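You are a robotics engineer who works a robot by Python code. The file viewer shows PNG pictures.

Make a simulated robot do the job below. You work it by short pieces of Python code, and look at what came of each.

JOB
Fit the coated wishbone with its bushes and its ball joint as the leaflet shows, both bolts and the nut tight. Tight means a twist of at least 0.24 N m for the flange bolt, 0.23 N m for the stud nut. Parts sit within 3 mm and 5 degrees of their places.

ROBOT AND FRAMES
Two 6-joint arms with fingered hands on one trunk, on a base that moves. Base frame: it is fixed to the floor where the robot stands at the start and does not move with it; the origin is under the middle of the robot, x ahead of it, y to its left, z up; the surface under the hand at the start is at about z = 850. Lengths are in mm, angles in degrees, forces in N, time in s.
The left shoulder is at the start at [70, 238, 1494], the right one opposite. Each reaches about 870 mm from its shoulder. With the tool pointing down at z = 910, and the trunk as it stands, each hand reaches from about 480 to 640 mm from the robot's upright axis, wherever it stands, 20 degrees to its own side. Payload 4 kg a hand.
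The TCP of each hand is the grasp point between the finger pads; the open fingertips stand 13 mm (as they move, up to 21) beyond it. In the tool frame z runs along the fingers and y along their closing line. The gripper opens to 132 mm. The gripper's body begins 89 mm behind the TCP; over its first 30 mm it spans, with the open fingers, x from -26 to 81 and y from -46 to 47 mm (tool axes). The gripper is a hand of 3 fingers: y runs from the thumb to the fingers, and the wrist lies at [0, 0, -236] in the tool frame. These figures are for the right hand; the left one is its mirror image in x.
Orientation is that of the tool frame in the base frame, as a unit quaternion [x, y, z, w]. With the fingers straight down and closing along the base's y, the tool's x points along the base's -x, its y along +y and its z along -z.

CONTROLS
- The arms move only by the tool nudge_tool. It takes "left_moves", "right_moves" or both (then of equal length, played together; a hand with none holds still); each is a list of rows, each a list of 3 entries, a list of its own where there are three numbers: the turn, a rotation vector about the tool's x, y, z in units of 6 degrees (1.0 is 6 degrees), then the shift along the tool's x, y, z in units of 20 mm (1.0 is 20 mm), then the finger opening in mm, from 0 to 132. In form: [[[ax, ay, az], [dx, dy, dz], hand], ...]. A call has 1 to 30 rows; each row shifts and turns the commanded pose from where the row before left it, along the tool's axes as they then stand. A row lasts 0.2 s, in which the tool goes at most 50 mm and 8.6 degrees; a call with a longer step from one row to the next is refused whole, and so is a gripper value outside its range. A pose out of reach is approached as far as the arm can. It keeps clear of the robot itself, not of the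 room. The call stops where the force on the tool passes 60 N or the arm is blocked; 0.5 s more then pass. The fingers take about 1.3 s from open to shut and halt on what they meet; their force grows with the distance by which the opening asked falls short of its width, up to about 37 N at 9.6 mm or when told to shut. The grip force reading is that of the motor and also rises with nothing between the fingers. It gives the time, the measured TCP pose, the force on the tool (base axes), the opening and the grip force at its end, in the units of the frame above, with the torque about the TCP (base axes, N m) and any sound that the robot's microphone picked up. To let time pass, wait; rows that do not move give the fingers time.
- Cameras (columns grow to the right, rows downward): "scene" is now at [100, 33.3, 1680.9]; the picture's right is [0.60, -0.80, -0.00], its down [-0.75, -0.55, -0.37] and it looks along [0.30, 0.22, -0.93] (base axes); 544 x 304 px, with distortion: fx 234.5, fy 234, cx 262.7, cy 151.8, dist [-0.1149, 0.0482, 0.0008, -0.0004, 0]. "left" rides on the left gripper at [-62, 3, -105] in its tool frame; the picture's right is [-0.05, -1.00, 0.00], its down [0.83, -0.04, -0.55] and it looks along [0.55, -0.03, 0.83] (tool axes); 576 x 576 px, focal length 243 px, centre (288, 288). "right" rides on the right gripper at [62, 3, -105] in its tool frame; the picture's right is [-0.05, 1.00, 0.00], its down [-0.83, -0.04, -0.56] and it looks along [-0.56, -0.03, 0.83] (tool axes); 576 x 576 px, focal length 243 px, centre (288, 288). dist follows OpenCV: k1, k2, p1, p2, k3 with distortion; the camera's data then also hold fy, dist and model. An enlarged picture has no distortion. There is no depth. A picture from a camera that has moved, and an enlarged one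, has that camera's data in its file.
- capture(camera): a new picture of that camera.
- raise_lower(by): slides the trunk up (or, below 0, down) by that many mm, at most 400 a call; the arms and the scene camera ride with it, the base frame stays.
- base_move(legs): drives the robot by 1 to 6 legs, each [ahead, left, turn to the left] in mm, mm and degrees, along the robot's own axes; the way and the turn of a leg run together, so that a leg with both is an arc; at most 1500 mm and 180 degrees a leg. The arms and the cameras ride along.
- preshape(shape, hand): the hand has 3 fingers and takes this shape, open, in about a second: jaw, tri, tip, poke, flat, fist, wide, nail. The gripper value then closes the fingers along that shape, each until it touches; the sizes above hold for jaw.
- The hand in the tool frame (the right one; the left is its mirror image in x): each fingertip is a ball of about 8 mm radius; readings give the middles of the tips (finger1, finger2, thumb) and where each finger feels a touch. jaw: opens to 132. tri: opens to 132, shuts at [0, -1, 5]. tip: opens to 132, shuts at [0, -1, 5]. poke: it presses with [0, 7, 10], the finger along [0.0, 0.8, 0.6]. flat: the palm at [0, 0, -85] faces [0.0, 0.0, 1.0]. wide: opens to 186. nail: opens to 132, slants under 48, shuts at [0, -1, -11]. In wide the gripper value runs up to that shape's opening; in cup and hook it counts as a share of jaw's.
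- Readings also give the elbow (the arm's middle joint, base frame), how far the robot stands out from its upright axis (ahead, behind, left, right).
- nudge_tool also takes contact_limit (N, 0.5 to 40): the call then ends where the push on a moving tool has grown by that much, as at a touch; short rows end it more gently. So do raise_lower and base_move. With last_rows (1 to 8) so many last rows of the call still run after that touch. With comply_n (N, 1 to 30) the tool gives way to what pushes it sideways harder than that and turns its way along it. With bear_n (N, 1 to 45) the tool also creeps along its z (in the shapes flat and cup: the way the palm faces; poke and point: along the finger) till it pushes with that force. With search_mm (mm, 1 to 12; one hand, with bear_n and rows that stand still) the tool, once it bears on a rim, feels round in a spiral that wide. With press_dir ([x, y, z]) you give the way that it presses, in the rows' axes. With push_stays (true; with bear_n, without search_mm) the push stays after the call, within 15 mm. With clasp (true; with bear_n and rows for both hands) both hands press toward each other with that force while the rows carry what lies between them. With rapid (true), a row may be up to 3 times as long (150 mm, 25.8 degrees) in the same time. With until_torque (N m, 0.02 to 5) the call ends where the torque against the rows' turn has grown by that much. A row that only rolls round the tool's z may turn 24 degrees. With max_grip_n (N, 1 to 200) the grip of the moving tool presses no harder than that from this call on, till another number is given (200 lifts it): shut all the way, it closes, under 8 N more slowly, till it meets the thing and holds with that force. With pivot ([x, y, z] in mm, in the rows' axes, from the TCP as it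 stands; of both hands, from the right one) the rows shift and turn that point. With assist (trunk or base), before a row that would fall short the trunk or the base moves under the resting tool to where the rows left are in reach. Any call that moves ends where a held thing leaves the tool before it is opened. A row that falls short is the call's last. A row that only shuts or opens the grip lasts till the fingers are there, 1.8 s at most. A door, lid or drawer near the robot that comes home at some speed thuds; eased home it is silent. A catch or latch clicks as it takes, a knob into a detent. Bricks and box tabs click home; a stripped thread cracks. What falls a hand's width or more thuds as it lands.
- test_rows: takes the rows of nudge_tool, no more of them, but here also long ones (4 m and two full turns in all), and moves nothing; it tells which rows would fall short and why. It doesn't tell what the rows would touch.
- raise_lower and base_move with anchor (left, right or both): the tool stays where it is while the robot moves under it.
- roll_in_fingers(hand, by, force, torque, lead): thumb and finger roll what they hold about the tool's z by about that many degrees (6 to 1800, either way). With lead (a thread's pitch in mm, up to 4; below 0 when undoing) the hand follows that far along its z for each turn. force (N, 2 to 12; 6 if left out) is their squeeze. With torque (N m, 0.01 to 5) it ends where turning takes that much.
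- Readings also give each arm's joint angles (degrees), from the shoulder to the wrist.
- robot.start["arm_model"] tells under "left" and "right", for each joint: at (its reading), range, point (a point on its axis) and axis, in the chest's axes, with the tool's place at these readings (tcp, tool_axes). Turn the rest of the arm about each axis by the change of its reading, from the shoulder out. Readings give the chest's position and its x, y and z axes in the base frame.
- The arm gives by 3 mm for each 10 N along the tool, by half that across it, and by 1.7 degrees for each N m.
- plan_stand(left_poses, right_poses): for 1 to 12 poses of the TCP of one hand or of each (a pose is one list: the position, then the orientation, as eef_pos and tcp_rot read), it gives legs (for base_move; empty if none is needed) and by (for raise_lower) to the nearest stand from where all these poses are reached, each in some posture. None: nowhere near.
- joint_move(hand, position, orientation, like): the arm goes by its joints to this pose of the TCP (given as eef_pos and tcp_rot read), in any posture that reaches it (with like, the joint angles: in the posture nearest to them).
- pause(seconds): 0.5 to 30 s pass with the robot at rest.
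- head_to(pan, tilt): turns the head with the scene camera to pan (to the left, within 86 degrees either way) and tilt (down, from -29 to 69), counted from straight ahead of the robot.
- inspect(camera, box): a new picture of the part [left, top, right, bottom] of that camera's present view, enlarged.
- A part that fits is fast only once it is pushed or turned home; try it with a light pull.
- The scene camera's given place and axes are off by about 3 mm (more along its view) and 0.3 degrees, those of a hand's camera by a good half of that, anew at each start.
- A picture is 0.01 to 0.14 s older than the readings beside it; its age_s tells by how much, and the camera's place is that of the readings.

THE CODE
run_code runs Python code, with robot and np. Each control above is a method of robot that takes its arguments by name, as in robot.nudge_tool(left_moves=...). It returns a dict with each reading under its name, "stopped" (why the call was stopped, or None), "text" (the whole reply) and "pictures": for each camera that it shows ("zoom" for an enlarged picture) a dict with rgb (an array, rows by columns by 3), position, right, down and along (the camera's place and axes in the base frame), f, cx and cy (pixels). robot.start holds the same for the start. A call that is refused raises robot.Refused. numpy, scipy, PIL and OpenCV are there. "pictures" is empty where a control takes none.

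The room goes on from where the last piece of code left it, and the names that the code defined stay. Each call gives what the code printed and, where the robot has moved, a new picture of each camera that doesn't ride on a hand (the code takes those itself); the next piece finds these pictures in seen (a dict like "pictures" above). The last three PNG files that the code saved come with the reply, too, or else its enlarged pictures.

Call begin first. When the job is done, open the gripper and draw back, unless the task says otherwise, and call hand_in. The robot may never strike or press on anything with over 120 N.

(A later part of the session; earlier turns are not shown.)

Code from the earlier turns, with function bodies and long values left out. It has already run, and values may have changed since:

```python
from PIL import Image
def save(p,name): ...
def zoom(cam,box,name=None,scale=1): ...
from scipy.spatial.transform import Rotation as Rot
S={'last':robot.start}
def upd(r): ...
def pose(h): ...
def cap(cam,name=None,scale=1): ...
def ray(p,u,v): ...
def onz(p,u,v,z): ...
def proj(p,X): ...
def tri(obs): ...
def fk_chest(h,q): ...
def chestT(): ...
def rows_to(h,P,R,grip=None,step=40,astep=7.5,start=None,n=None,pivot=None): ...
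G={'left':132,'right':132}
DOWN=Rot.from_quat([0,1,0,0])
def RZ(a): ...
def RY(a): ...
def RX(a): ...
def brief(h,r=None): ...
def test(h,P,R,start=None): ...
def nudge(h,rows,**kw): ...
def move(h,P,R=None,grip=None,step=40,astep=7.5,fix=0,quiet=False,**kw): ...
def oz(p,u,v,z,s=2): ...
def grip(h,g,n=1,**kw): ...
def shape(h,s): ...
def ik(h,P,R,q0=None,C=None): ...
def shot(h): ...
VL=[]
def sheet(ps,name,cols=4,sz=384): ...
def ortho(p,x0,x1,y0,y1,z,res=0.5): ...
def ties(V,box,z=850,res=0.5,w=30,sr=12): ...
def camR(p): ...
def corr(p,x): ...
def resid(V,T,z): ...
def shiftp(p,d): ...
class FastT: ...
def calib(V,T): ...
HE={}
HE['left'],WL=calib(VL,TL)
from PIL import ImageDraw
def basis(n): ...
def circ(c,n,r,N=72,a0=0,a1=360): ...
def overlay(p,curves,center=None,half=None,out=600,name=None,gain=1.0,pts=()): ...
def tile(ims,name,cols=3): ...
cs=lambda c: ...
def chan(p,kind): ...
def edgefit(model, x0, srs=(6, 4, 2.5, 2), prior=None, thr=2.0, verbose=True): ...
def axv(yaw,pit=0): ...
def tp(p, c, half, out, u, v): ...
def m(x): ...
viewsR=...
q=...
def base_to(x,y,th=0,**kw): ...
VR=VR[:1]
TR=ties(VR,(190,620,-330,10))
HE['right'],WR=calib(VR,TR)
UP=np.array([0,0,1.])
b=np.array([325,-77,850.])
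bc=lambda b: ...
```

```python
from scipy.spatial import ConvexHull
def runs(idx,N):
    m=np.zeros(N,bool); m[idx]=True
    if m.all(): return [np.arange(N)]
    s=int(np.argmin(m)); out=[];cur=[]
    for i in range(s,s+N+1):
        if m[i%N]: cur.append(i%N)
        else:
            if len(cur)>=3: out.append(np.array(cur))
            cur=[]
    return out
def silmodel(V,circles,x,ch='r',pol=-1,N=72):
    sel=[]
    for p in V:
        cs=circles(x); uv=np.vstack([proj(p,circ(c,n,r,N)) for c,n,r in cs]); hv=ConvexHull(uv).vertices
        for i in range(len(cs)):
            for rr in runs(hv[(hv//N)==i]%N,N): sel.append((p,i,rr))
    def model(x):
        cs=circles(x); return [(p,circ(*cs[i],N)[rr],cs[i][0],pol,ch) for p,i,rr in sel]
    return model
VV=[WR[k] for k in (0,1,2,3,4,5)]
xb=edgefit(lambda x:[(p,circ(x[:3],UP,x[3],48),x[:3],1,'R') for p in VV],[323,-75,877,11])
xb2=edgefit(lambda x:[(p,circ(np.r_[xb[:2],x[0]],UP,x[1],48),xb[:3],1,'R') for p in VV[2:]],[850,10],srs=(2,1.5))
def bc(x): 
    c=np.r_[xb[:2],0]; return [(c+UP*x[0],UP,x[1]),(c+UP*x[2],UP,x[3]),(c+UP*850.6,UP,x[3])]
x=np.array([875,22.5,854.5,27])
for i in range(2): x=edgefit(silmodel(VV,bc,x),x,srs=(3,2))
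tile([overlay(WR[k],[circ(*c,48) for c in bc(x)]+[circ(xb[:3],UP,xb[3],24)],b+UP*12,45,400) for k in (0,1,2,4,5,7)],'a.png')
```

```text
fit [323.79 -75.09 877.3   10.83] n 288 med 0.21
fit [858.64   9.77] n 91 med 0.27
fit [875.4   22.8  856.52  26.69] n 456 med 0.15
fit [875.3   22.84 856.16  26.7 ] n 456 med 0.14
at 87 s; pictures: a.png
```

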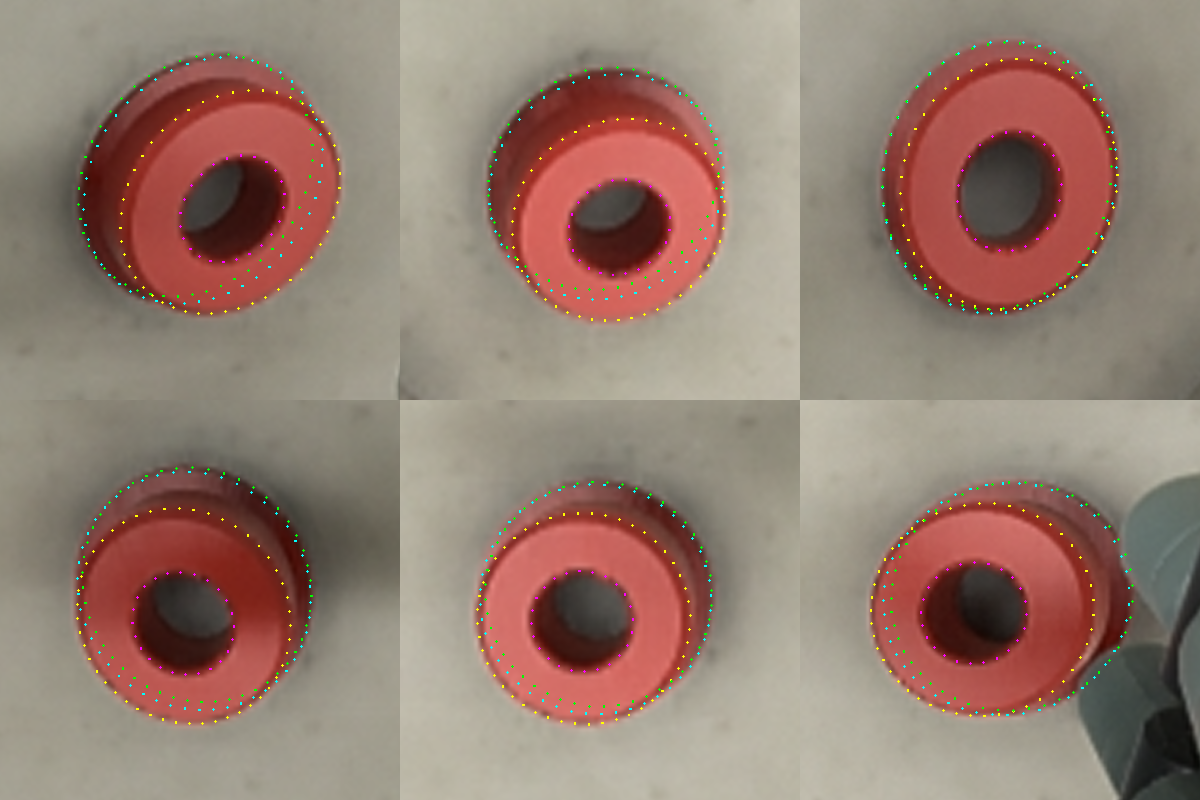

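```python
def cshot(h):
    p=shot(h); return corr(p,HE[h])
def zshot(h,X,half):
    # calibrated enlarged picture round a 3d point
    p=cshot(h); c=proj(p,X); hh=max(48,half*p['f']/((np.array(X)-p['position'])@p['along']))
    box=[c[0]-hh,c[1]-hh,c[0]+hh,c[1]+hh]; box=[int(np.clip(round(b),0,576)) for b in box]
    z=dict(robot.inspect(camera=h,box=box)['pictures']['zoom']); z['tcp']=pose(h); z['hand']=h
    return z,p
move('right',[330,-100,1020],RZ(-180)*DOWN,grip=54)
upd(robot.head_to(pan=-20,tilt=50))
z,p=zshot('right',[323,-75,865],50)
print({k:v for k,v in z.items() if k not in('rgb',)}); print({k:v for k,v in p.items() if k not in('rgb',)})
p=cshot('right'); save(p,'b.png')
ps=cap('scene'); c=proj(ps,pose('right')[0]+UP*110); zs=zoom('scene',[c[0]-60,c[1]-45,c[0]+60,c[1]+45],'a.png',2)
```

```text
right t 88.5 pos [ 329.9 -100.8 1021.1] z [ 0.  0. -1.] y [ 0.01 -1.   -0.  ] F [-0.7, 0.6, -0.8] T [0.0, -0.02, 0.01] gap 57.6 gf 0.0 q [20.8, 1.4, 0.0, 84.0, 1.6, -104.5, 89.7] 
{'position': array([ 389.9, -103.4, 1125.7]), 'right': array([-0.04, -1.  , -0.01]), 'down': array([-0.83,  0.03,  0.55]), 'along': array([-0.55,  0.03, -0.83]), 'f': 1444.7, 'cx': 421.6, 'cy': 792.7, 'age_s': 0.037, 'tcp': (array([ 329.4, -101.3, 1021.3]), Rotation.from_matrix(array([[ 1.  ,  0.01,  0.  ],
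                            [ 0.01, -1.  ,  0.  ],
                            [ 0.  , -0.  , -1.  ]]))), 'hand': 'right'}
{'position': array([ 388.14, -103.35, 1123.79]), 'right': array([-0.04, -1.  , -0.01]), 'down': array([-0.83,  0.03,  0.55]), 'along': array([-0.55,  0.03, -0.83]), 'f': 243.3, 'cx': 288.0, 'cy': 288.0, 'age_s': 0.035, 'tcp': (array([ 329.4, -101.3, 1021.3]), Rotation.from_matrix(array([[ 1.  ,  0.01,  0.  ],
                            [ 0.01, -1.  ,  0.  ],
                            [ 0.  , -0.  , -1.  ]]))), 'hand': 'right'}
at 90 s; pictures: scene, b.png, a.png
```

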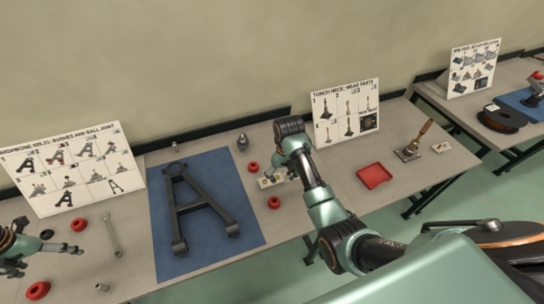

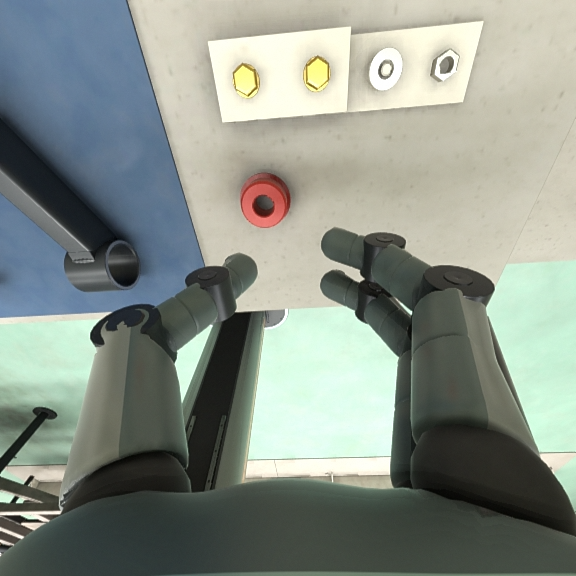

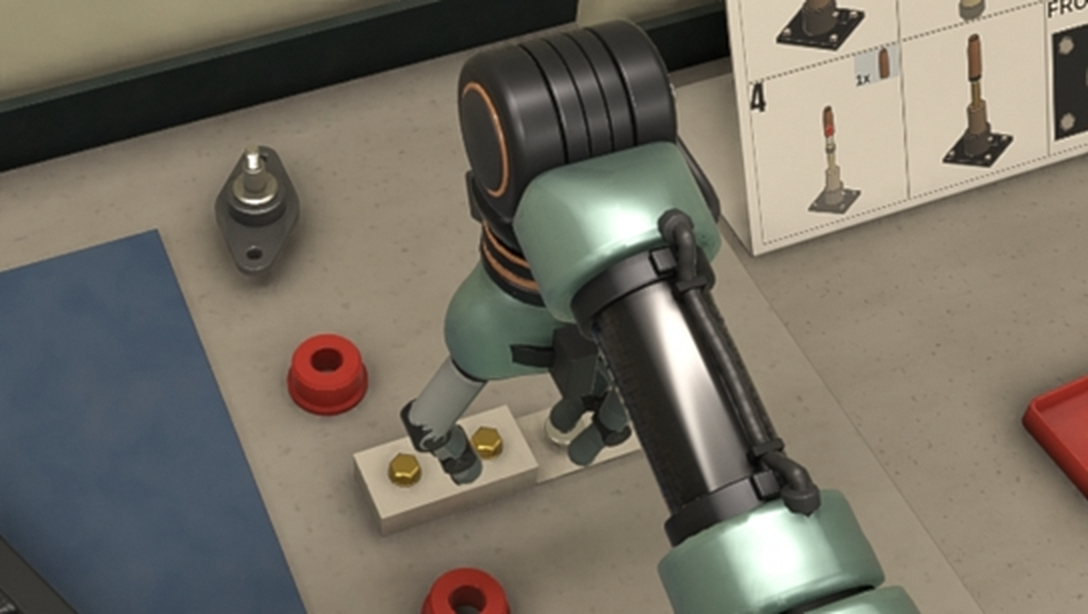

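```python
def onplane(p,u,v,P0,n):
    o,d=ray(p,u,v); return o+d*((np.array(P0)-o)@n)/(d@n)
P,R=p['tcp']
for nm,(u,v,xx) in dict(f_tip=(338,244,12),f_j3=(384,240,21),f_j2=(459,278,23),t_tip=(241,270,0),t_j3=(207,274,10),t_j2=(126,319,12)).items():
    print(nm,R.inv().apply(onplane(p,u,v,P+R.apply([xx,0,0]),R.apply([1,0,0]))-P))
print(S['right_fingertips'])
def frame(z,y):
    z=np.array(z,float);z/=np.linalg.norm(z); y=np.array(y,float); y-=z*(y@z); y/=np.linalg.norm(y)
    return Rot.from_matrix(np.stack([np.cross(y,z),y,z],1))
def Cat(x,y,z=1493.8,th=0):
    C=np.eye(4);C[:3,:3]=RZ(th).as_matrix();C[:3,3]=[x+1.6,y,z];return C
def ikall(h,P,R,C=None,n=14):
    rng=np.random.default_rng(0); out=[]
    for i in range(n):
        q0=np.array([20,15,0,80,rng.uniform(-150,150),rng.uniform(-100,100),rng.uniform(-160,160)])
        q,e=ik(h,np.array(P,float),R,q0,C)
        if e<1 and not any(np.abs(q-o).max()<2 for o in out): out.append(q)
    return out
th=np.radians(26)
RLi=frame([0,-np.cos(th),-np.sin(th)],[1,0,0]); RRi=frame([0,np.cos(th),-np.sin(th)],[1,0,0])
print('cam L',RLi.apply([-62,3,-105]),'cam R',RRi.apply([62,3,-105]))
for bx,bz in((-200,1400),(-150,1400),(-200,1300)):
    C=Cat(bx,206,bz); print(bx,bz)
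    for h,P,R in(('left',[260,350,881],RLi),('left',[266,160,881],RLi),('right',[266,60,881],RRi),('right',[262,252,881],RRi)):
        print(h,P,[np.round(q).tolist() for q in ikall(h,P,R,C)])
```

```text
f_tip [12.   22.71  3.47]
f_j3 [ 21.    36.51 -14.97]
f_j2 [ 23.    45.8  -46.68]
t_tip [ -0.   -24.87   4.19]
t_j3 [ 10.   -34.03 -15.97]
t_j2 [ 12.   -50.52 -45.35]
[[12.3, 14.0, 1.1], [-13.2, 13.9, 0.9], [-0.7, -10.6, -2.8]]
cam L [  3.    67.19 101.75] cam R [  3.   -67.19 101.75]
-200 1400
left [260, 350, 881] [[13.0, 13.0, 0.0, 59.0, 77.0, -89.0, -18.0], [13.0, 13.0, 0.0, 59.0, -103.0, 89.0, 162.0]]
left [266, 160, 881] [[14.0, -8.0, 0.0, 60.0, 57.0, -79.0, -13.0], [14.0, -8.0, 0.0, 60.0, -123.0, 79.0, 167.0]]
right [266, 60, 881] [[15.0, 13.0, 0.0, 57.0, 77.0, -89.0, -19.0], [15.0, 13.0, 0.0, 57.0, -103.0, 89.0, 161.0]]
right [262, 252, 881] [[13.0, -8.0, 0.0, 61.0, 57.0, -80.0, -12.0], [13.0, -8.0, 0.0, 61.0, -123.0, 80.0, 168.0]]
-150 1400
left [260, 350, 881] [[3.0, 15.0, 0.0, 71.0, 79.0, -88.0, -16.0], [3.0, 15.0, 0.0, 71.0, -101.0, 88.0, 164.0]]
left [266, 160, 881] [[3.0, -9.0, 0.0, 73.0, 56.0, -82.0, -11.0], [3.0, -9.0, 0.0, 73.0, -124.0, 82.0, 169.0]]
right [266, 60, 881] [[4.0, 15.0, 0.0, 70.0, 79.0, -88.0, -16.0], [4.0, 15.0, 0.0, 70.0, -101.0, 88.0, 164.0]]
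right [262, 252, 881] [[3.0, -9.0, 0.0, 74.0, 56.0, -82.0, -11.0], [3.0, -9.0, 0.0, 74.0, -124.0, 82.0, 169.0]]
-200 1300
left [260, 350, 881] [[9.0, 18.0, 0.0, 83.0, 81.0, -93.0, 1.0]]
left [266, 160, 881] [[9.0, -11.0, 0.0, 84.0, 53.0, -90.0, 4.0]]
right [266, 60, 881] [[10.0, 18.0, 0.0, 81.0, 81.0, -93.0, 0.0]]
right [262, 252, 881] [[9.0, -11.0, 0.0, 85.0, 53.0, -91.0, 4.0]]
at 90 s; pictures: none, as the robot has not moved
```

```python
print(S['right_finger_gap'],S['right_grip_force'])
for i in range(2):
    upd(robot.pause(seconds=1)); print(S['right_finger_gap'],S['right_grip_force'],S['right_fingertips'])
p=cshot('right'); save(p,'b.png')
r=grip('right',80); print(S['right_finger_gap'],S['right_fingertips'])
r=grip('right',54); print(S['right_finger_gap'],S['right_fingertips'])
upd(robot.pause(seconds=1)); print(S['right_finger_gap'],S['right_grip_force'],S['right_fingertips'])
```

```text
28.1 25.2
54.3 0.1 [[12.2, 35.4, 4.9], [-12.1, 35.7, 5.1], [0.5, -36.1, 4.2]]
54.3 0.1 [[12.2, 35.4, 4.9], [-12.1, 35.7, 5.1], [0.5, -36.1, 4.2]]
77.4 [[12.1, 48.1, 5.3], [-12.1, 47.1, 5.3], [1.0, -47.9, 3.8]]
53.3 [[12.2, 34.1, 4.9], [-12.0, 33.6, 5.1], [0.1, -35.8, 3.8]]
54.0 0.0 [[11.8, 35.0, 5.7], [-11.4, 35.2, 4.5], [0.1, -36.3, 4.0]]
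at 95 s; pictures: scene, b.png
```

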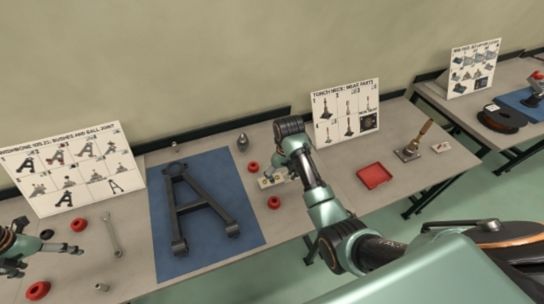

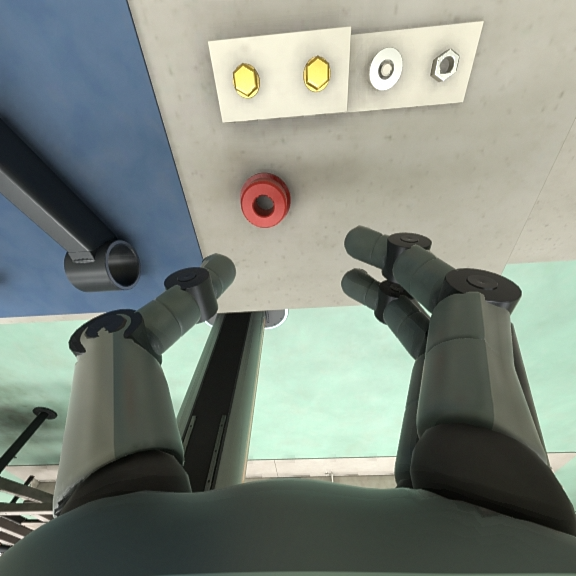

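```python
def orth(p,x0,x1,y0,y1,z,res=0.5,step=20,gain=1.0):
    im,xs,ys,_=ortho(p,x0,x1,y0,y1,z,res)
    im=Image.fromarray(np.clip(im*float(gain),0,255).astype(np.uint8)); d=ImageDraw.Draw(im)
    for x in np.arange(np.ceil(x0/step)*step,x1,step):
        v=(x1-x)/res; d.text((2,v-5),str(int(x)),fill=(255,255,0))
        for y in np.arange(np.ceil(y0/step)*step,y1,step):
            u=(y1-y)/res; d.line([u-2,v,u+2,v],fill=(255,255,0)); d.line([u,v-2,u,v+2],fill=(255,255,0))
    for y in np.arange(np.ceil(y0/step)*step,y1,step): d.text(((y1-y)/res-8,2),str(int(y)),fill=(255,255,0))
    return np.asarray(im)
tile([orth(WL[k],200,660,60,360,906,0.6,gain=1.5) for k in (0,5,6)],'a.png')
```

```text
at 95 s; pictures: a.png
```

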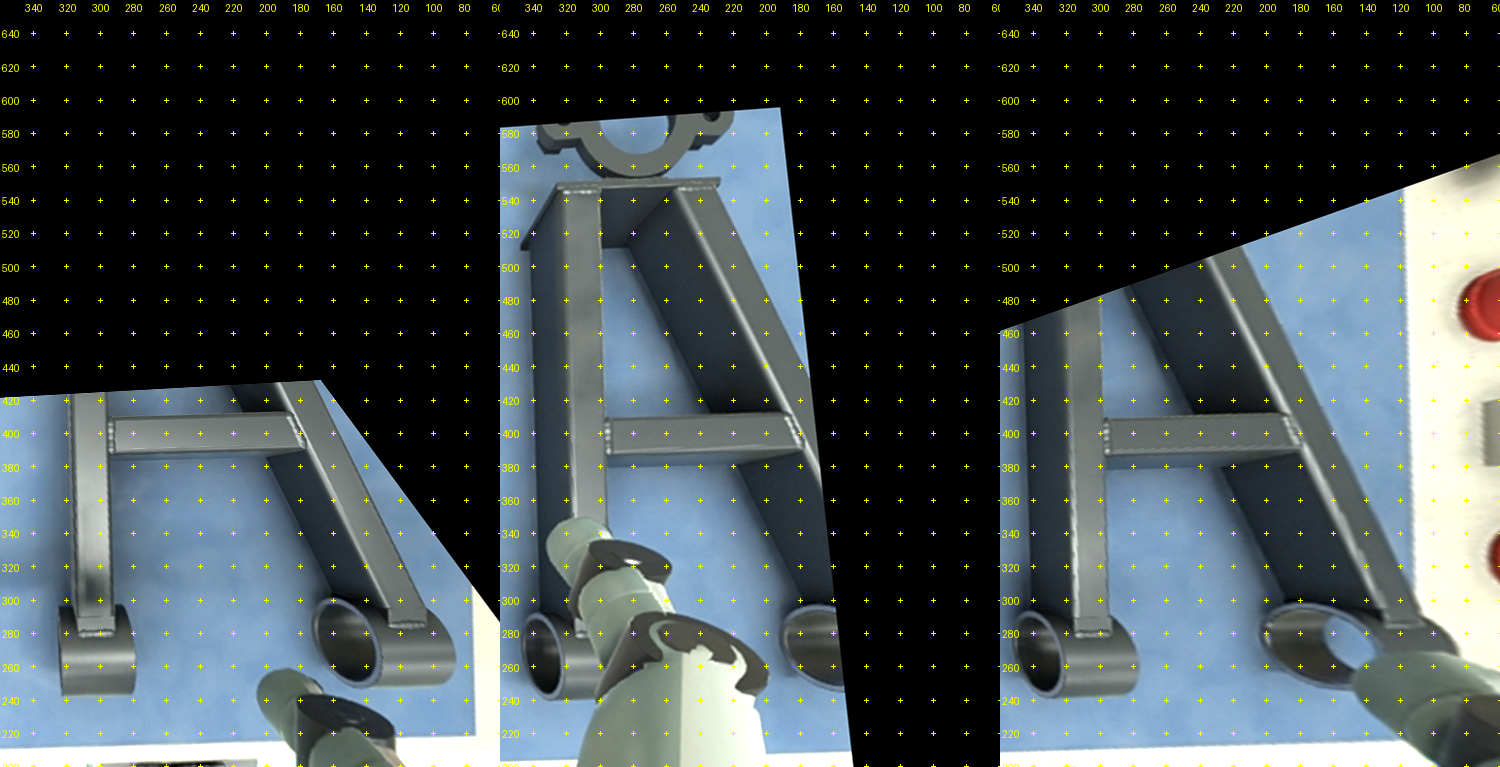

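```python
WB=dict(f0=np.array([260.3,323.2,881.0]),ax=axv(1.8))
def mouth(name):
    d={'LO':0,'LI':44,'RI':189,'RO':233}[name]; sg={'LO':-1,'LI':1,'RI':-1,'RO':1}[name]
    return WB['f0']-WB['ax']*d, WB['ax']*sg
def sd_cyl(X,c,a,r,hl):
    d=X-c; t=d@a; q=np.stack([np.linalg.norm(d-np.outer(t,a),axis=1)-r,np.abs(t)-hl],1)
    return np.linalg.norm(np.maximum(q,0),axis=1)+np.minimum(q.max(1),0)
def sd_bar(X,a,b,w,z0,z1):
    a=np.array(a,float);b=np.array(b,float);L=np.linalg.norm(b-a);u=(b-a)/L;d=X[:,:2]-(a+b)/2
    q=np.stack([np.abs(d@u)-L/2,np.abs(d@[-u[1],u[0]])-w/2,np.abs(X[:,2]-(z0+z1)/2)-(z1-z0)/2],1)
    return np.linalg.norm(np.maximum(q,0),axis=1)+np.minimum(q.max(1),0)
def sd_world(X):
    f0,a=WB['f0'],WB['ax']
    return dict(mat=X[:,2]-854,eyeL=sd_cyl(X,f0-a*22,a,27.3,22),eyeR=sd_cyl(X,f0-a*211,a,27.3,22),legL=sd_bar(X,(283,302),(548,311),22,854,905),legR=sd_bar(X,(286,114),(548,243),21,854,905),cross=sd_bar(X,(398,295),(402,185),21,860,903))
def handpts(h,g):
    t=g/2+8; j3=t+13-max(0,(g-54))*0.12; j2=56+(g-54)*0.25; out=[]
    for x,sy in((12,1),(-12,1),(0,-1)):
        ch=[(t,4.5,8.3),(j3,-15,10.5),(j2+(2 if sy<0 else 0),-46,12.5),(33,-95,14)]
        for a,b in zip(ch[:-1],ch[1:]):
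            for s in np.linspace(0,1,6):
                y,z,r=np.array(a)*(1-s)+np.array(b)*s; out.append([x,sy*y,z,r])
    for y in np.linspace(-20,20,5):
        for z in(-112,-125,-138): out.append([0,y,z,28])
    for z in(-160,-180,-200): out.append([0,0,z,36])
    out.append([0,0,-236,52]); out.append([62 if h=='right' else -62,3,-112,20])
    return np.array(out)
def clear(h,P,R,g):
    H=handpts(h,g); X=R.apply(H[:,:3])+P; d={k:(v-H[:,3]).min() for k,v in sd_world(X).items()}
    k=min(d,key=d.get); return round(d[k],1),k
def insR(d,th,ph):
    # tool for bush direction d, tilted down by th, rolled by ph (far side up) about d
    d=np.array(d,float); xf=np.cross(d,UP); xf*=np.sign(xf[0]); t=np.radians(th)
    R=frame(d*np.cos(t)-UP*np.sin(t),xf)
    return Rot.from_rotvec(np.cross(xf,UP)*np.radians(ph))*R
for nm,h in(('LO','left'),('RI','left'),('RO','right'),('LI','right')):
    m_,d=mouth(nm)
    for th in(15,20,24,28):
        row=[]
        for ph in(0,10,20,30):
            R=insR(d,th,ph)
            row.append([min(clear(h,m_+d*(dep-24.5)-R.apply([0,0,4.5]),R,g) for g in(52,66)) for dep in(-2,10)])
        print(nm,th,' | '.join('%5.1f %-4s %5.1f %-4s'%(a[0],a[1],b[0],b[1]) for a,b in row))
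```

```text
LO 15   7.1 mat    6.0 eyeL |  11.6 mat    6.0 eyeL |   3.3 mat    3.3 mat  |  -5.4 mat   -5.4 mat 
LO 20   7.4 mat    5.1 eyeL |  11.6 mat    5.1 eyeL |   4.7 mat    4.7 mat  |  -4.0 mat   -4.0 mat 
LO 24   7.7 mat    4.5 eyeL |  11.6 mat    4.5 eyeL |   4.7 mat    4.5 eyeL |  -2.9 mat   -2.9 mat 
LO 28   8.1 mat    3.9 eyeL |  11.6 mat    3.9 eyeL |   4.7 mat    3.9 eyeL |  -1.9 mat   -1.9 mat 
RI 15 -21.8 eyeL -20.7 eyeL | -21.8 eyeL -20.7 eyeL | -21.8 eyeL -20.7 eyeL | -21.8 eyeL -20.7 eyeL
RI 20 -12.5 eyeL  -8.9 eyeL | -12.5 eyeL  -8.9 eyeL | -12.5 eyeL  -8.9 eyeL | -12.5 eyeL  -8.9 eyeL
RI 24  -4.6 eyeL  -0.1 legR |  -4.6 eyeL   0.2 eyeL |  -4.6 eyeL   0.2 eyeL |  -4.6 eyeL  -2.9 mat 
RI 28   3.5 eyeL  -0.7 legR |   3.5 eyeL   0.3 legR |   3.5 eyeL   1.8 legR |  -1.9 mat   -1.9 mat 
RO 15   7.1 mat    6.0 eyeR |  11.6 mat    6.0 eyeR |   3.3 mat    3.3 mat  |  -5.4 mat   -5.4 mat 
RO 20   7.4 mat    5.1 eyeR |  11.6 mat    5.1 eyeR |   4.7 mat    4.7 mat  |  -4.0 mat   -4.0 mat 
RO 24   7.7 mat    4.5 eyeR |  11.6 mat    4.5 eyeR |   4.7 mat    4.5 eyeR |  -2.9 mat   -2.9 mat 
RO 28   8.1 mat    3.9 eyeR |  11.6 mat    3.9 eyeR |   4.7 mat    3.9 eyeR |  -1.9 mat   -1.9 mat 
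LI 15 -21.8 eyeR -20.7 eyeR | -21.8 eyeR -20.7 eyeR | -21.8 eyeR -20.7 eyeR | -21.8 eyeR -20.7 eyeR
LI 20 -12.5 eyeR  -8.9 eyeR | -12.5 eyeR  -8.9 eyeR | -12.5 eyeR  -8.9 eyeR | -12.5 eyeR  -8.9 eyeR
LI 24  -4.6 eyeR   0.2 eyeR |  -4.6 eyeR   0.2 eyeR |  -4.6 eyeR   0.2 eyeR |  -4.6 eyeR  -2.9 mat 
LI 28   3.5 eyeR   3.9 eyeL |   3.5 eyeR   3.9 eyeL |   3.5 eyeR   3.9 eyeL |  -1.9 mat   -1.9 mat
at 95 s; pictures: none, as the robot has not moved
```

```python
CT={}
for h,V in(('left',VL),('right',VR)):
    ts=[];Rs=[]
    for p in V:
        q=corr(p,HE[h]);P,R=p['tcp']; ts.append(R.inv().apply(q['position']-P)); Rs.append(R.inv()*Rot.from_matrix(camR(q)))
    CT[h]=(np.mean(ts,0),Rot.concatenate(Rs).mean()); print(h,CT[h][0])
def toolof(p):
    t,Rc=CT[p['hand']]; R=Rot.from_matrix(camR(p))*Rc.inv(); return p['position']-R.apply(t),R
def zshot(h,X,half):
    p=cshot(h); c=proj(p,X); hh=max(48,half*p['f']/((np.array(X)-p['position'])@p['along']))
    box=[c[0]-hh,c[1]-hh,c[0]+hh,c[1]+hh]; box=[int(np.clip(round(b),0,576)) for b in box]
    z=dict(robot.inspect(camera=h,box=box)['pictures']['zoom']); z['tcp']=pose(h); z['hand']=h
    # the enlarged picture keeps the camera's axes
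    assert np.abs(camR(z)-camR(p)).max()<0.02
    for k in('position','right','down','along'): z[k]=p[k]
    return z
def rel(h,d,dR=None,step=40,astep=7.5,quiet=False,n=None,tail=0,**kw):
    P,R=pose(h); R2=R if dR is None else dR*R
    rows=rows_to(h,P+np.array(d,float),R2,None,step,astep,n=n)+[[[0,0,0],[0,0,0],float(G[h])]]*tail
    r=nudge(h,rows,**kw)
    if not quiet: brief(h)
    return r
def goto(h,P,R,tol=0.4,it=2,step=40,**kw):
    # move, then correct by the hand camera's pose
    r=move(h,P,R,quiet=True,step=step,**kw)
    for i in range(it):
        if r['stopped']: break
        Pc,Rc=toolof(cshot(h)); Pm=0.65*Pc+0.35*pose(h)[0]
        if np.linalg.norm(Pm-P)<tol+0.3 and np.degrees((R*Rc.inv()).magnitude())<0.3: break
        r=rel(h,np.array(P)-Pm,R*Rc.inv(),quiet=True,**kw)
    brief(h); return r
def bushc(c,n):  # c: centre of the flange's outer face, n: toward the body
    return [(c+n*24.7,n,22.8),(c+n*5.2,n,26.8),(c+n*0.2,n,26.8)]
def find_bush(h,xy,name='a.png'):
    c=np.r_[xy[:2],850.5]; z=zshot(h,c+UP*13,50)
    x=np.array(c[:2])
    f=lambda x:bushc(np.r_[x[:2],850.5],UP)
    for srs in((10,6),(4,2)): x=edgefit(silmodel([z],f,x),x,srs=srs,thr=1)
    c=np.r_[x,850.5]; overlay(z,[circ(*k,48) for k in f(x)]+[circ(c+UP*26.8,UP,10.8,24)],name=name)
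    return c,z
RD=RZ(-180)*DOWN
grip('right',76)
B=np.array([323.8,-75.1,850.5])
goto('right',B+[0,0,80],RD)
B,z=find_bush('right',B); print(B,toolof(z)[0])
```

```text
left [ -60.19    4.28 -102.17]
right [  59.54    3.05 -104.11]
right t 98.3 pos [324.1 -76.  930. ] z [ 0.  0. -1.] y [ 0. -1. -0.] F [-0.4, 1.3, -0.7] T [0.01, 0.01, 0.03] gap 74.0 gf 0.1 q [19.5, -2.1, 0.0, 69.6, -1.8, -89.0, 91.1] 
fit [323.06 -74.46] n 76 med 0.37
fit [323.06 -74.46] n 76 med 0.37
[323.06 -74.46 850.5 ] [323.78 -74.57 930.17]
at 98 s; pictures: scene, a.png
```

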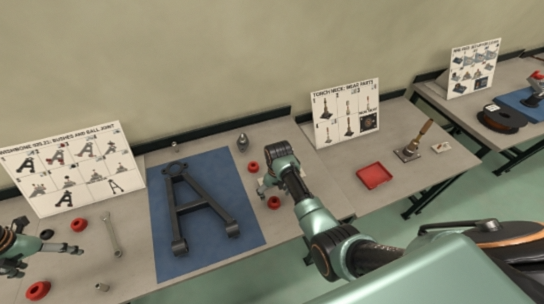

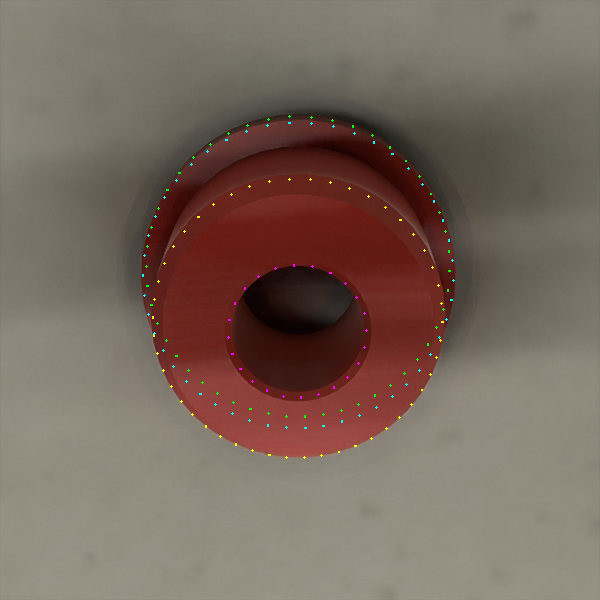

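```python
Pc,Rc=toolof(z)
tgt=B+[0,0,22.5]-RD.apply([0,0.8,0])
rel('right',tgt-Pc,step=20,contact_limit=8)
r=grip('right',0,max_grip_n=15); print(r['text'])
print(toolof(cshot('right'))[0])
rel('right',[0,0,100],step=25)
print(S['right_fingertips'])
cap('right','a.png')
```

```text
right t 101.0 pos [322.1 -72.  873.1] z [ 0.  0. -1.] y [ 0. -1. -0.] F [-1.6, -0.1, -0.3] T [0.0, -0.01, -0.01] gap 74.0 gf 0.1 q [22.0, -2.1, 0.0, 55.4, -1.8, -77.2, 91.5] 
clock: 103.3
left_eef_pos: [278.8, 621.6, 1028.6]
left_tcp_rot: [-0.001, 1.0, 0.0, 0.003]
left_ft_force: [-0.8, 0.1, -0.4]
left_mean force: [-0.03, -0.05, 0.08]
left_ft_torque: [0.04, 0.01, 0.0]
left_finger_gap: 122.4
left_grip_force: 0.2
left_shape: jaw
left_fingertips: [[-11.9, 69.5, 5.0], [12.4, 70.1, 6.2], [-0.5, -70.7, 4.1]]
left_joint angles: [14.5, 36.8, 0.0, 80.5, 35.8, -96.4, 84.1]
left_elbow: [-38.8, 567.9, 1252.1]
right_eef_pos: [321.9, -72.2, 873.1]
right_tcp_rot: [1.0, 0.0, 0.0, -0.001]
right_ft_force: [-0.6, -0.1, 0.4]
right_mean force: [0.03, -0.05, 0.06]
right_ft_torque: [0.0, 0.02, -0.01]
right_finger_gap: 37.5
right_grip_force: 11.2
right_shape: jaw
right_fingertips: [[12.4, 27.5, 4.6], [-11.5, 25.7, 5.3], [-0.3, -27.9, 4.4]]
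right_touch: [[9.4, 22.4, 4.5], [-9.0, 21.0, 5.4], [0.4, -22.4, 3.9]]
right_joint angles: [21.9, -2.1, 0.0, 55.4, -1.8, -77.3, 91.5]
right_elbow: [19.7, -84.3, 1210.6]
right joints allow a turn about the tool's z of: [80.0, -260.0]
trunk travel left (down, up): [-940.0, 0.0]
robot x, y, heading: [-198.4, 143.0, -0.0]
stands out: [609.0, 251.0, 560.0, 293.0]
chest position: [-196.2, 142.1, 1493.4]
chest axes: [[1.0, 0.0055, -0.0025], [-0.0055, 1.0, -0.0008], [0.0025, 0.0009, 1.0]]
head pan, tilt: [-19.9, 50.1]
[323.5  -73.24 872.6 ]
right t 104.7 pos [321.6 -71.9 973.1] z [-0.   -0.01 -1.  ] y [ 0.   -1.    0.01] F [0.4, 0.0, -0.3] T [0.03, 0.0, -0.04] gap 37.5 gf 14.7 q [19.0, -3.0, 0.0, 78.0, -3.2, -97.1, 90.9] 
[[12.4, 27.5, 4.6], [-11.5, 25.7, 5.3], [-0.1, -26.7, 4.2]]
at 105 s; pictures: scene, a.png
```

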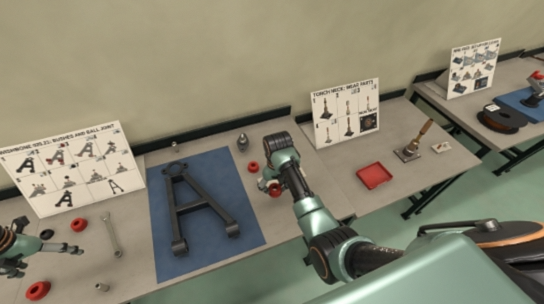

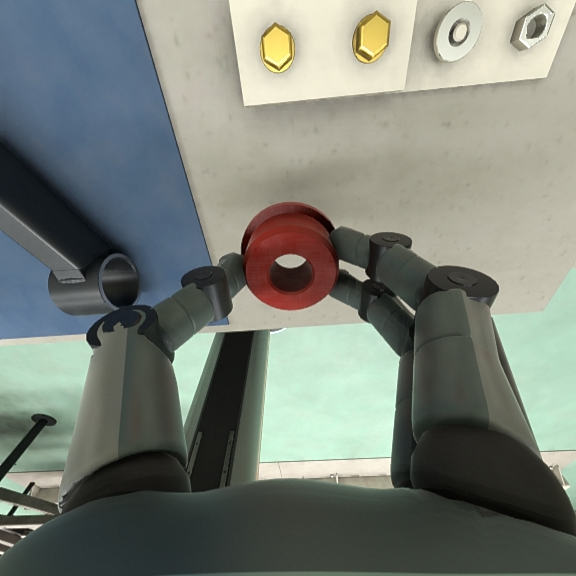

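```python
rel('right',[0,0,70],quiet=True)
r=upd(robot.raise_lower(by=-90,anchor='both')); print(r['stopped'],S['chest position']); brief('left');brief('right')
HO=np.array([250,143,1010.])   # flange's outer face at the hand-over
RG=RX(90)*RD
print([np.round(q).tolist() for q in ikall('right',HO-[0,22.5,0],RG)])
RLh=insR([0,-1,0],25,0)
print([np.round(q).tolist() for q in ikall('left',HO+[0,40,18],RLh)])
print(test('right',HO-[0,22.5,0],RG))
print(test('left',HO+[0,80,36],RLh))
```

```text
None [-195.0, 142.6, 1460.4]
left t 106.8 pos [ 278.6  621.8 1028.8] z [ 0.01  0.   -1.  ] y [-0.  1. -0.] F [-0.2, 0.4, -0.7] T [0.02, -0.01, 0.02] gap 122.4 gf 0.1 q [15.2, 39.5, 0.0, 84.8, 38.8, -100.7, 86.4] 
right t 106.8 pos [ 323.2  -73.  1040.3] z [-0.   -0.01 -1.  ] y [ 0.   -1.    0.01] F [0.1, 0.2, -0.7] T [0.0, -0.01, 0.0] gap 37.5 gf 15.4 q [22.4, -3.6, 0.0, 91.9, -4.0, -114.3, 90.1] 
[[12.0, 3.0, 0.0, 56.0, -88.0, 91.0, -112.0], [12.0, 3.0, 0.0, 56.0, 92.0, -91.0, 68.0]]
[[6.0, 2.0, 0.0, 86.0, 67.0, -91.0, 2.0]]
every row is in reach
right fingertips at the last pose, as now bent (base frame): [[263.0, 125.0, 983.0], [239.0, 125.0, 984.0], [251.0, 124.0, 1037.0]]
every row is in reach
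left fingertips at the last pose, as now bent (base frame): [[320.0, 215.0, 1056.0], [320.0, 225.0, 1034.0], [179.0, 221.0, 1045.0]]
at 107 s; pictures: scene
```

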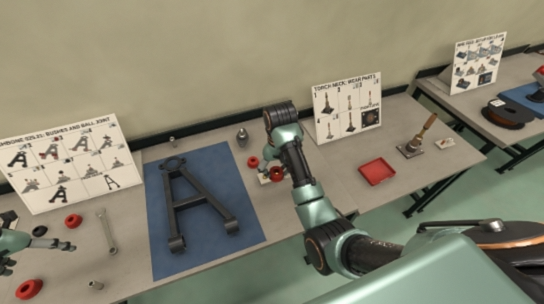

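```python
move('right',HO-[0,22.5,0],RG,astep=6)
grip('left',80)
move('left',HO+[0,80,36],RLh)
r=upd(robot.raise_lower(by=-60,anchor='both')); print(r['stopped'],S['chest position'])
upd(robot.head_to(pan=0,tilt=58))
brief('left');brief('right')
pl=cshot('left');pr=cshot('right'); sheet([pl,pr],'a.png',2,576)
```

```text
right t 110.5 pos [ 251.3  119.2 1011.2] z [0.01 1.   0.01] y [ 0.    0.01 -1.  ] F [0.1, -0.2, -0.7] T [0.01, 0.02, 0.0] gap 37.4 gf 15.2 q [11.1, 2.6, 0.0, 58.0, 92.8, -90.8, 68.9] 
left t 116.2 pos [ 249.7  225.  1047.4] z [ 0.   -0.91 -0.42] y [1. 0. 0.] F [-0.9, -0.2, 0.7] T [-0.02, -0.01, -0.02] gap 78.8 gf 0.0 q [5.7, 9.4, 0.0, 89.6, 74.6, -92.2, 4.3] 
None [-196.3, 140.7, 1399.4]
left t 119.0 pos [ 249.6  225.5 1046. ] z [ 0.01 -0.91 -0.42] y [1.   0.   0.01] F [0.1, 0.4, -0.6] T [0.0, 0.0, -0.02] gap 78.8 gf 0.0 q [6.6, 11.0, 0.0, 99.1, 76.8, -94.8, 14.4] 
right t 119.0 pos [ 250.7  119.3 1010.2] z [-0.    1.    0.01] y [ 0.    0.01 -1.  ] F [0.1, -0.7, -1.2] T [0.01, 0.02, -0.02] gap 37.4 gf 15.1 q [7.2, 3.1, 0.0, 74.2, 93.4, -90.6, 81.2]
at 119 s; pictures: scene, a.png
```

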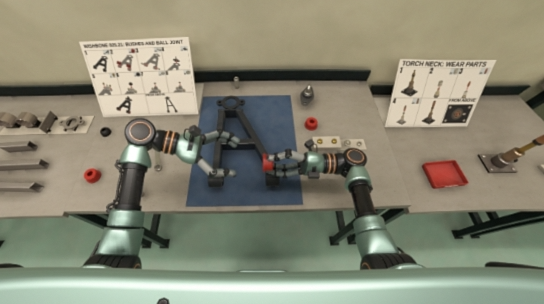

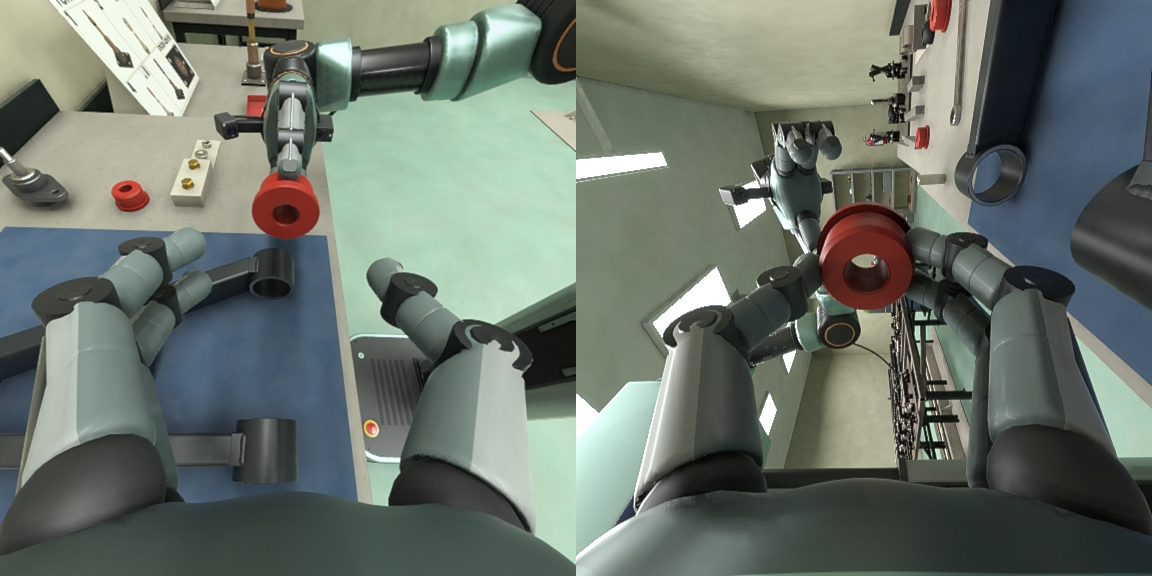

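```python
def held_pred(h,p,ct,nt):
    P,R=toolof(p); return P+R.apply(ct),R.apply(nt)
def nvec(n0,a,b):
    u,v,n=basis(n0); m=n+u*np.tan(np.radians(a))+v*np.tan(np.radians(b)); return m/np.linalg.norm(m)
RF=27.2
def bushc(c,n): return [(c+n*24.7,n,22.9),(c+n*5.0,n,RF),(c+n*0.2,n,RF)]
def fit_bush(V,c0,n0,srs=((8,5),(3,2)),prior=(5,5,5,5,5),verbose=True):
    x=np.r_[c0,0,0]
    f=lambda x:bushc(x[:3],nvec(n0,x[3],x[4]))
    for s in srs:
        sm=silmodel(V,f,x,N=120)
        side=[(p['position']-x[:3])@nvec(n0,x[3],x[4])<0 for p in V]
        def model(x):
            n=nvec(n0,x[3],x[4]); M=sm(x)
            for p,sd in zip(V,side):
                c=x[:3]+n*(0 if sd else 26.8)
                M.append((p,circ(c,n,RB[0 if sd else 1],60),c,0,'R'))
            return M
        x=edgefit(model,x,srs=s,thr=0.7,prior=prior,verbose=False)
    n=nvec(n0,x[3],x[4])
    if verbose: print('bush',x[:3],np.round(n,3).tolist())
    return x[:3],n
RB=[11.2,11.3]
def bush_curves(c,n): return [circ(*k,48) for k in bushc(c,n)]+[circ(c,n,RB[0],24),circ(c+n*26.8,n,RB[1],24)]
c0,n0=held_pred('right',pr,[0,0.8,22.3],[0,0,-1]); print(c0,n0)
goto('left',c0+n0*2.5-RLh.apply([0,0.8,4.5+16]),RLh,it=1)
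zl=zshot('left',c0+n0*8,48); zr=zshot('right',c0+n0*12,48)
cl,nl=fit_bush([zl],c0,n0); cr,nr=fit_bush([zr],c0,n0)
tile([overlay(zl,bush_curves(cl,nl),gain=1.3),overlay(zr,bush_curves(cr,nr),gain=1.3)],'a.png',2)
```

```text
[ 251.31  141.76 1011.23] [ 0.   -1.   -0.01]
left t 120.3 pos [ 250.4  156.1 1018.4] z [ 0.   -0.91 -0.42] y [ 1.  0. -0.] F [-0.8, 0.2, -0.5] T [-0.01, 0.01, -0.03] gap 78.8 gf 0.0 q [6.2, -1.7, 0.0, 95.4, 64.2, -95.0, 10.4] 
bush [ 251.71  140.99 1008.31] [0.003, -1.0, -0.03]
bush [ 250.88  142.08 1010.87] [-0.016, -1.0, -0.001]
at 120 s; pictures: scene, a.png
```

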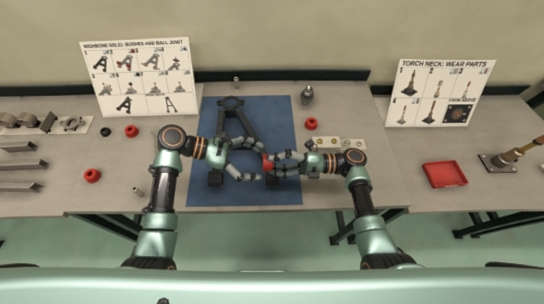

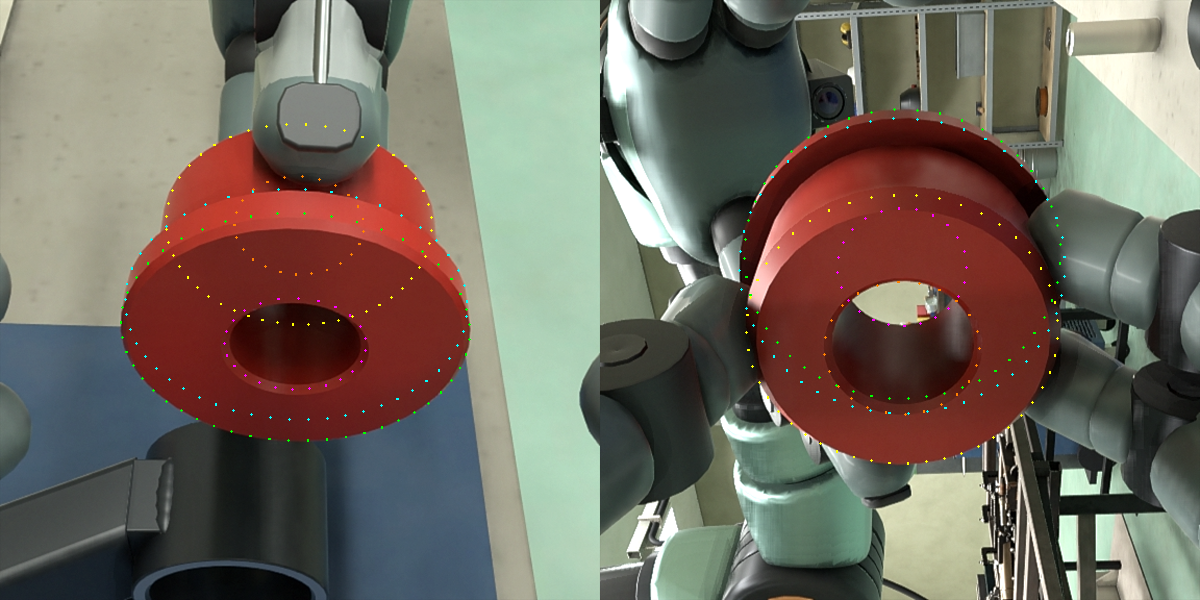

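```python
D=dict(rf=27.2,ch=1.2,tf=5.0,rb=22.9,lb=25.,L=27.,re=21.,rc=11.3,ri=10.2)
def bushc(c,n,D=D): return [(c+n*D['lb'],n,D['rb']),(c+n*D['tf'],n,D['rf']),(c+n*D['ch'],n,D['rf']),(c,n,D['rf']-D['ch']),(c+n*D['L'],n,D['re'])]
def bush_inner(p,c,n,D=D):
    if (p['position']-c)@n<0: cs=[(c,n,D['rf']-D['ch']),(c,n,D['rc']),(c+n*1.0,n,D['ri'])]
    else: cs=[(c+n*D['L'],n,D['re']),(c+n*D['L'],n,D['rc']),(c+n*(D['L']-1),n,D['ri'])]
    return cs
def bush_curves(p,c,n): return [circ(*k,48) for k in bushc(c,n)[:3]+bush_inner(p,c,n)]
keys=list(D)
def unpack(x): return x[:3],nvec(n0,x[3],x[4]),dict(zip(keys,x[8:]))
x=np.r_[251.2,141.5,1010,0,0,0,0,0,[D[k] for k in keys]]
for srs in((4,3),(2,1.2),(1,.8)):
    fl=lambda x:bushc(*unpack(x)); 
    def fr(x):
        c,n,d=unpack(x); return bushc(c+x[5:8],n,d)
    sl=silmodel([zl],fl,x,N=120); sr_=silmodel([zr],fr,x,N=120)
    def model(x):
        c,n,d=unpack(x); M=sl(x)+sr_(x)
        if srs[0]<3:
            for p,cc in((zl,c),(zr,c+x[5:8])): M+=[(p,circ(*k,60),k[0],0,'R') for k in bush_inner(p,cc,n,d)]
        return M
    x=edgefit(model,x,srs=srs,thr=0.4,prior=np.r_[3,3,3,2,2,.7,.7,.7,np.full(len(keys),.3 if srs[0]<3 else .05)])
c,n,d=unpack(x); D.update(d); print({k:round(float(v),2) for k,v in D.items()})
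tile([overlay(zl,bush_curves(zl,c,n),gain=1.3),overlay(zr,bush_curves(zr,c+x[5:8],n),gain=1.3)],'a.png',2)
```

```text
fit [ 251.67  142.47 1009.     -0.26    0.51   -0.63   -0.41    1.92   27.14    1.2     5.     22.93   25.01   27.     21.     11.3    10.2 ] n 246 med 0.12
fit [ 251.73  142.57 1009.04   -0.08    0.3    -0.54   -0.71    1.86   27.04    1.06    5.03   22.98   24.86   27.42   21.03   11.43   10.25] n 587 med 0.14
fit [ 251.73  142.64 1009.14   -0.08    0.33   -0.5    -0.77    1.78   27.      1.05    5.09   23.04   24.7    27.54   21.02   11.41   10.24] n 588 med 0.12
{'rf': 27.0, 'ch': 1.05, 'tf': 5.09, 'rb': 23.04, 'lb': 24.7, 'L': 27.54, 're': 21.02, 'rc': 11.41, 'ri': 10.24}
at 120 s; pictures: a.png
```

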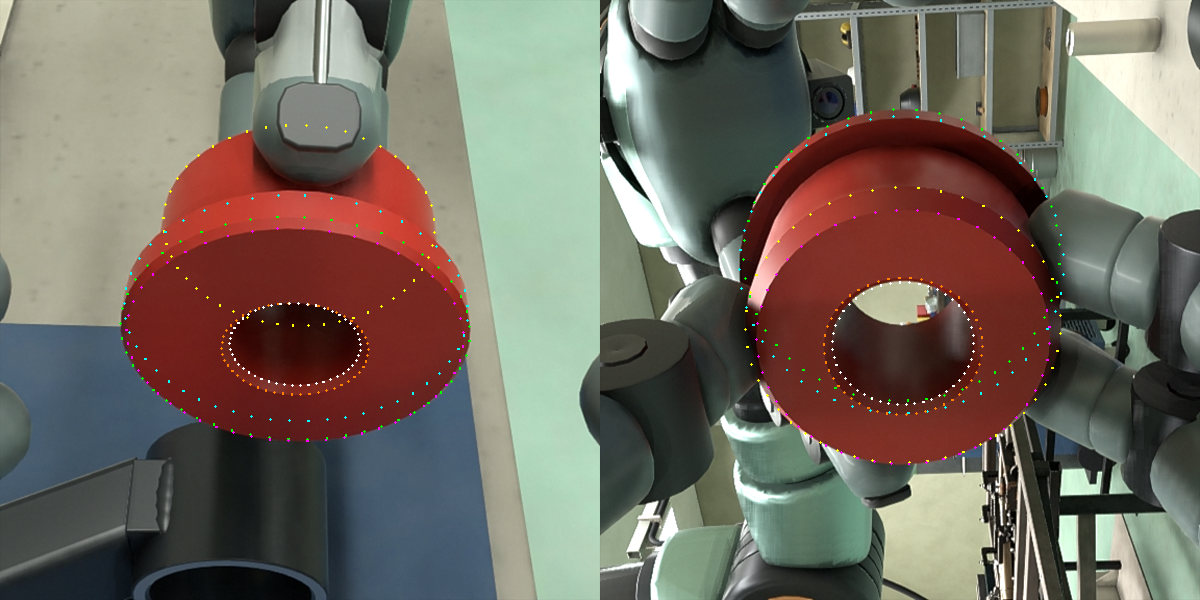

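```python
D['tf']=6.0
def fit_bush(V,c0,n0,srs=((6,4),(2.5,1.5),(1,.8)),prior=(5,5,5,5,5),verbose=True):
    x=np.r_[c0,0,0]
    f=lambda x:bushc(x[:3],nvec(n0,x[3],x[4]))
    for s in srs:
        sm=silmodel(V,f,x,N=120)
        def model(x):
            n=nvec(n0,x[3],x[4]); M=sm(x)
            if s[0]<3:
                for p in V: M+=[(p,circ(*k,60),k[0],0,'R') for k in bush_inner(p,x[:3],n)]
            return M
        x=edgefit(model,x,srs=s,thr=0.4,prior=prior,verbose=False)
    n=nvec(n0,x[3],x[4])
    if verbose: print('bush',x[:3],np.round(n,3).tolist())
    return x[:3],n
cl,nl=fit_bush([zl],c,n)
Pc,Rc=toolof(zl)
TIPC=np.array([0,0.8,4.5])
rel('left',cl+nl*3.7-Rc.apply(TIPC)-Pc,step=8,contact_limit=4)
grip('left',64)
zl=zshot('left',cl+nl*8,55); cl,nl=fit_bush([zl],cl,nl)
Pc,Rc=toolof(zl); print('in tool',Rc.inv().apply(cl+nl*3.7-Pc))
tips=Pc+Rc.apply(S['left_fingertips']); print('axial',(tips-cl)@nl)
zr=zshot('right',cl+nl*12,55)
tile([overlay(zl,bush_curves(zl,cl,nl)+[tips],gain=1.3),overlay(zr,[tips],gain=1.3)],'a.png',2)
```

```text
bush [ 251.72  142.62 1009.12] [0.003, -1.0, -0.012]
left t 121.5 pos [ 251.   142.9 1011.6] z [ 0.   -0.91 -0.42] y [ 1.  0. -0.] F [0.7, 0.4, -0.6] T [-0.01, -0.01, 0.01] gap 78.8 gf 0.1 q [6.1, -4.3, 0.0, 93.9, 61.5, -94.4, 8.8] 
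bush [ 251.73  143.   1010.47] [0.007, -1.0, -0.011]
in tool [0.17 1.51 4.44]
axial [ 9.67 -0.73  3.23]
at 123 s; pictures: scene, a.png
```

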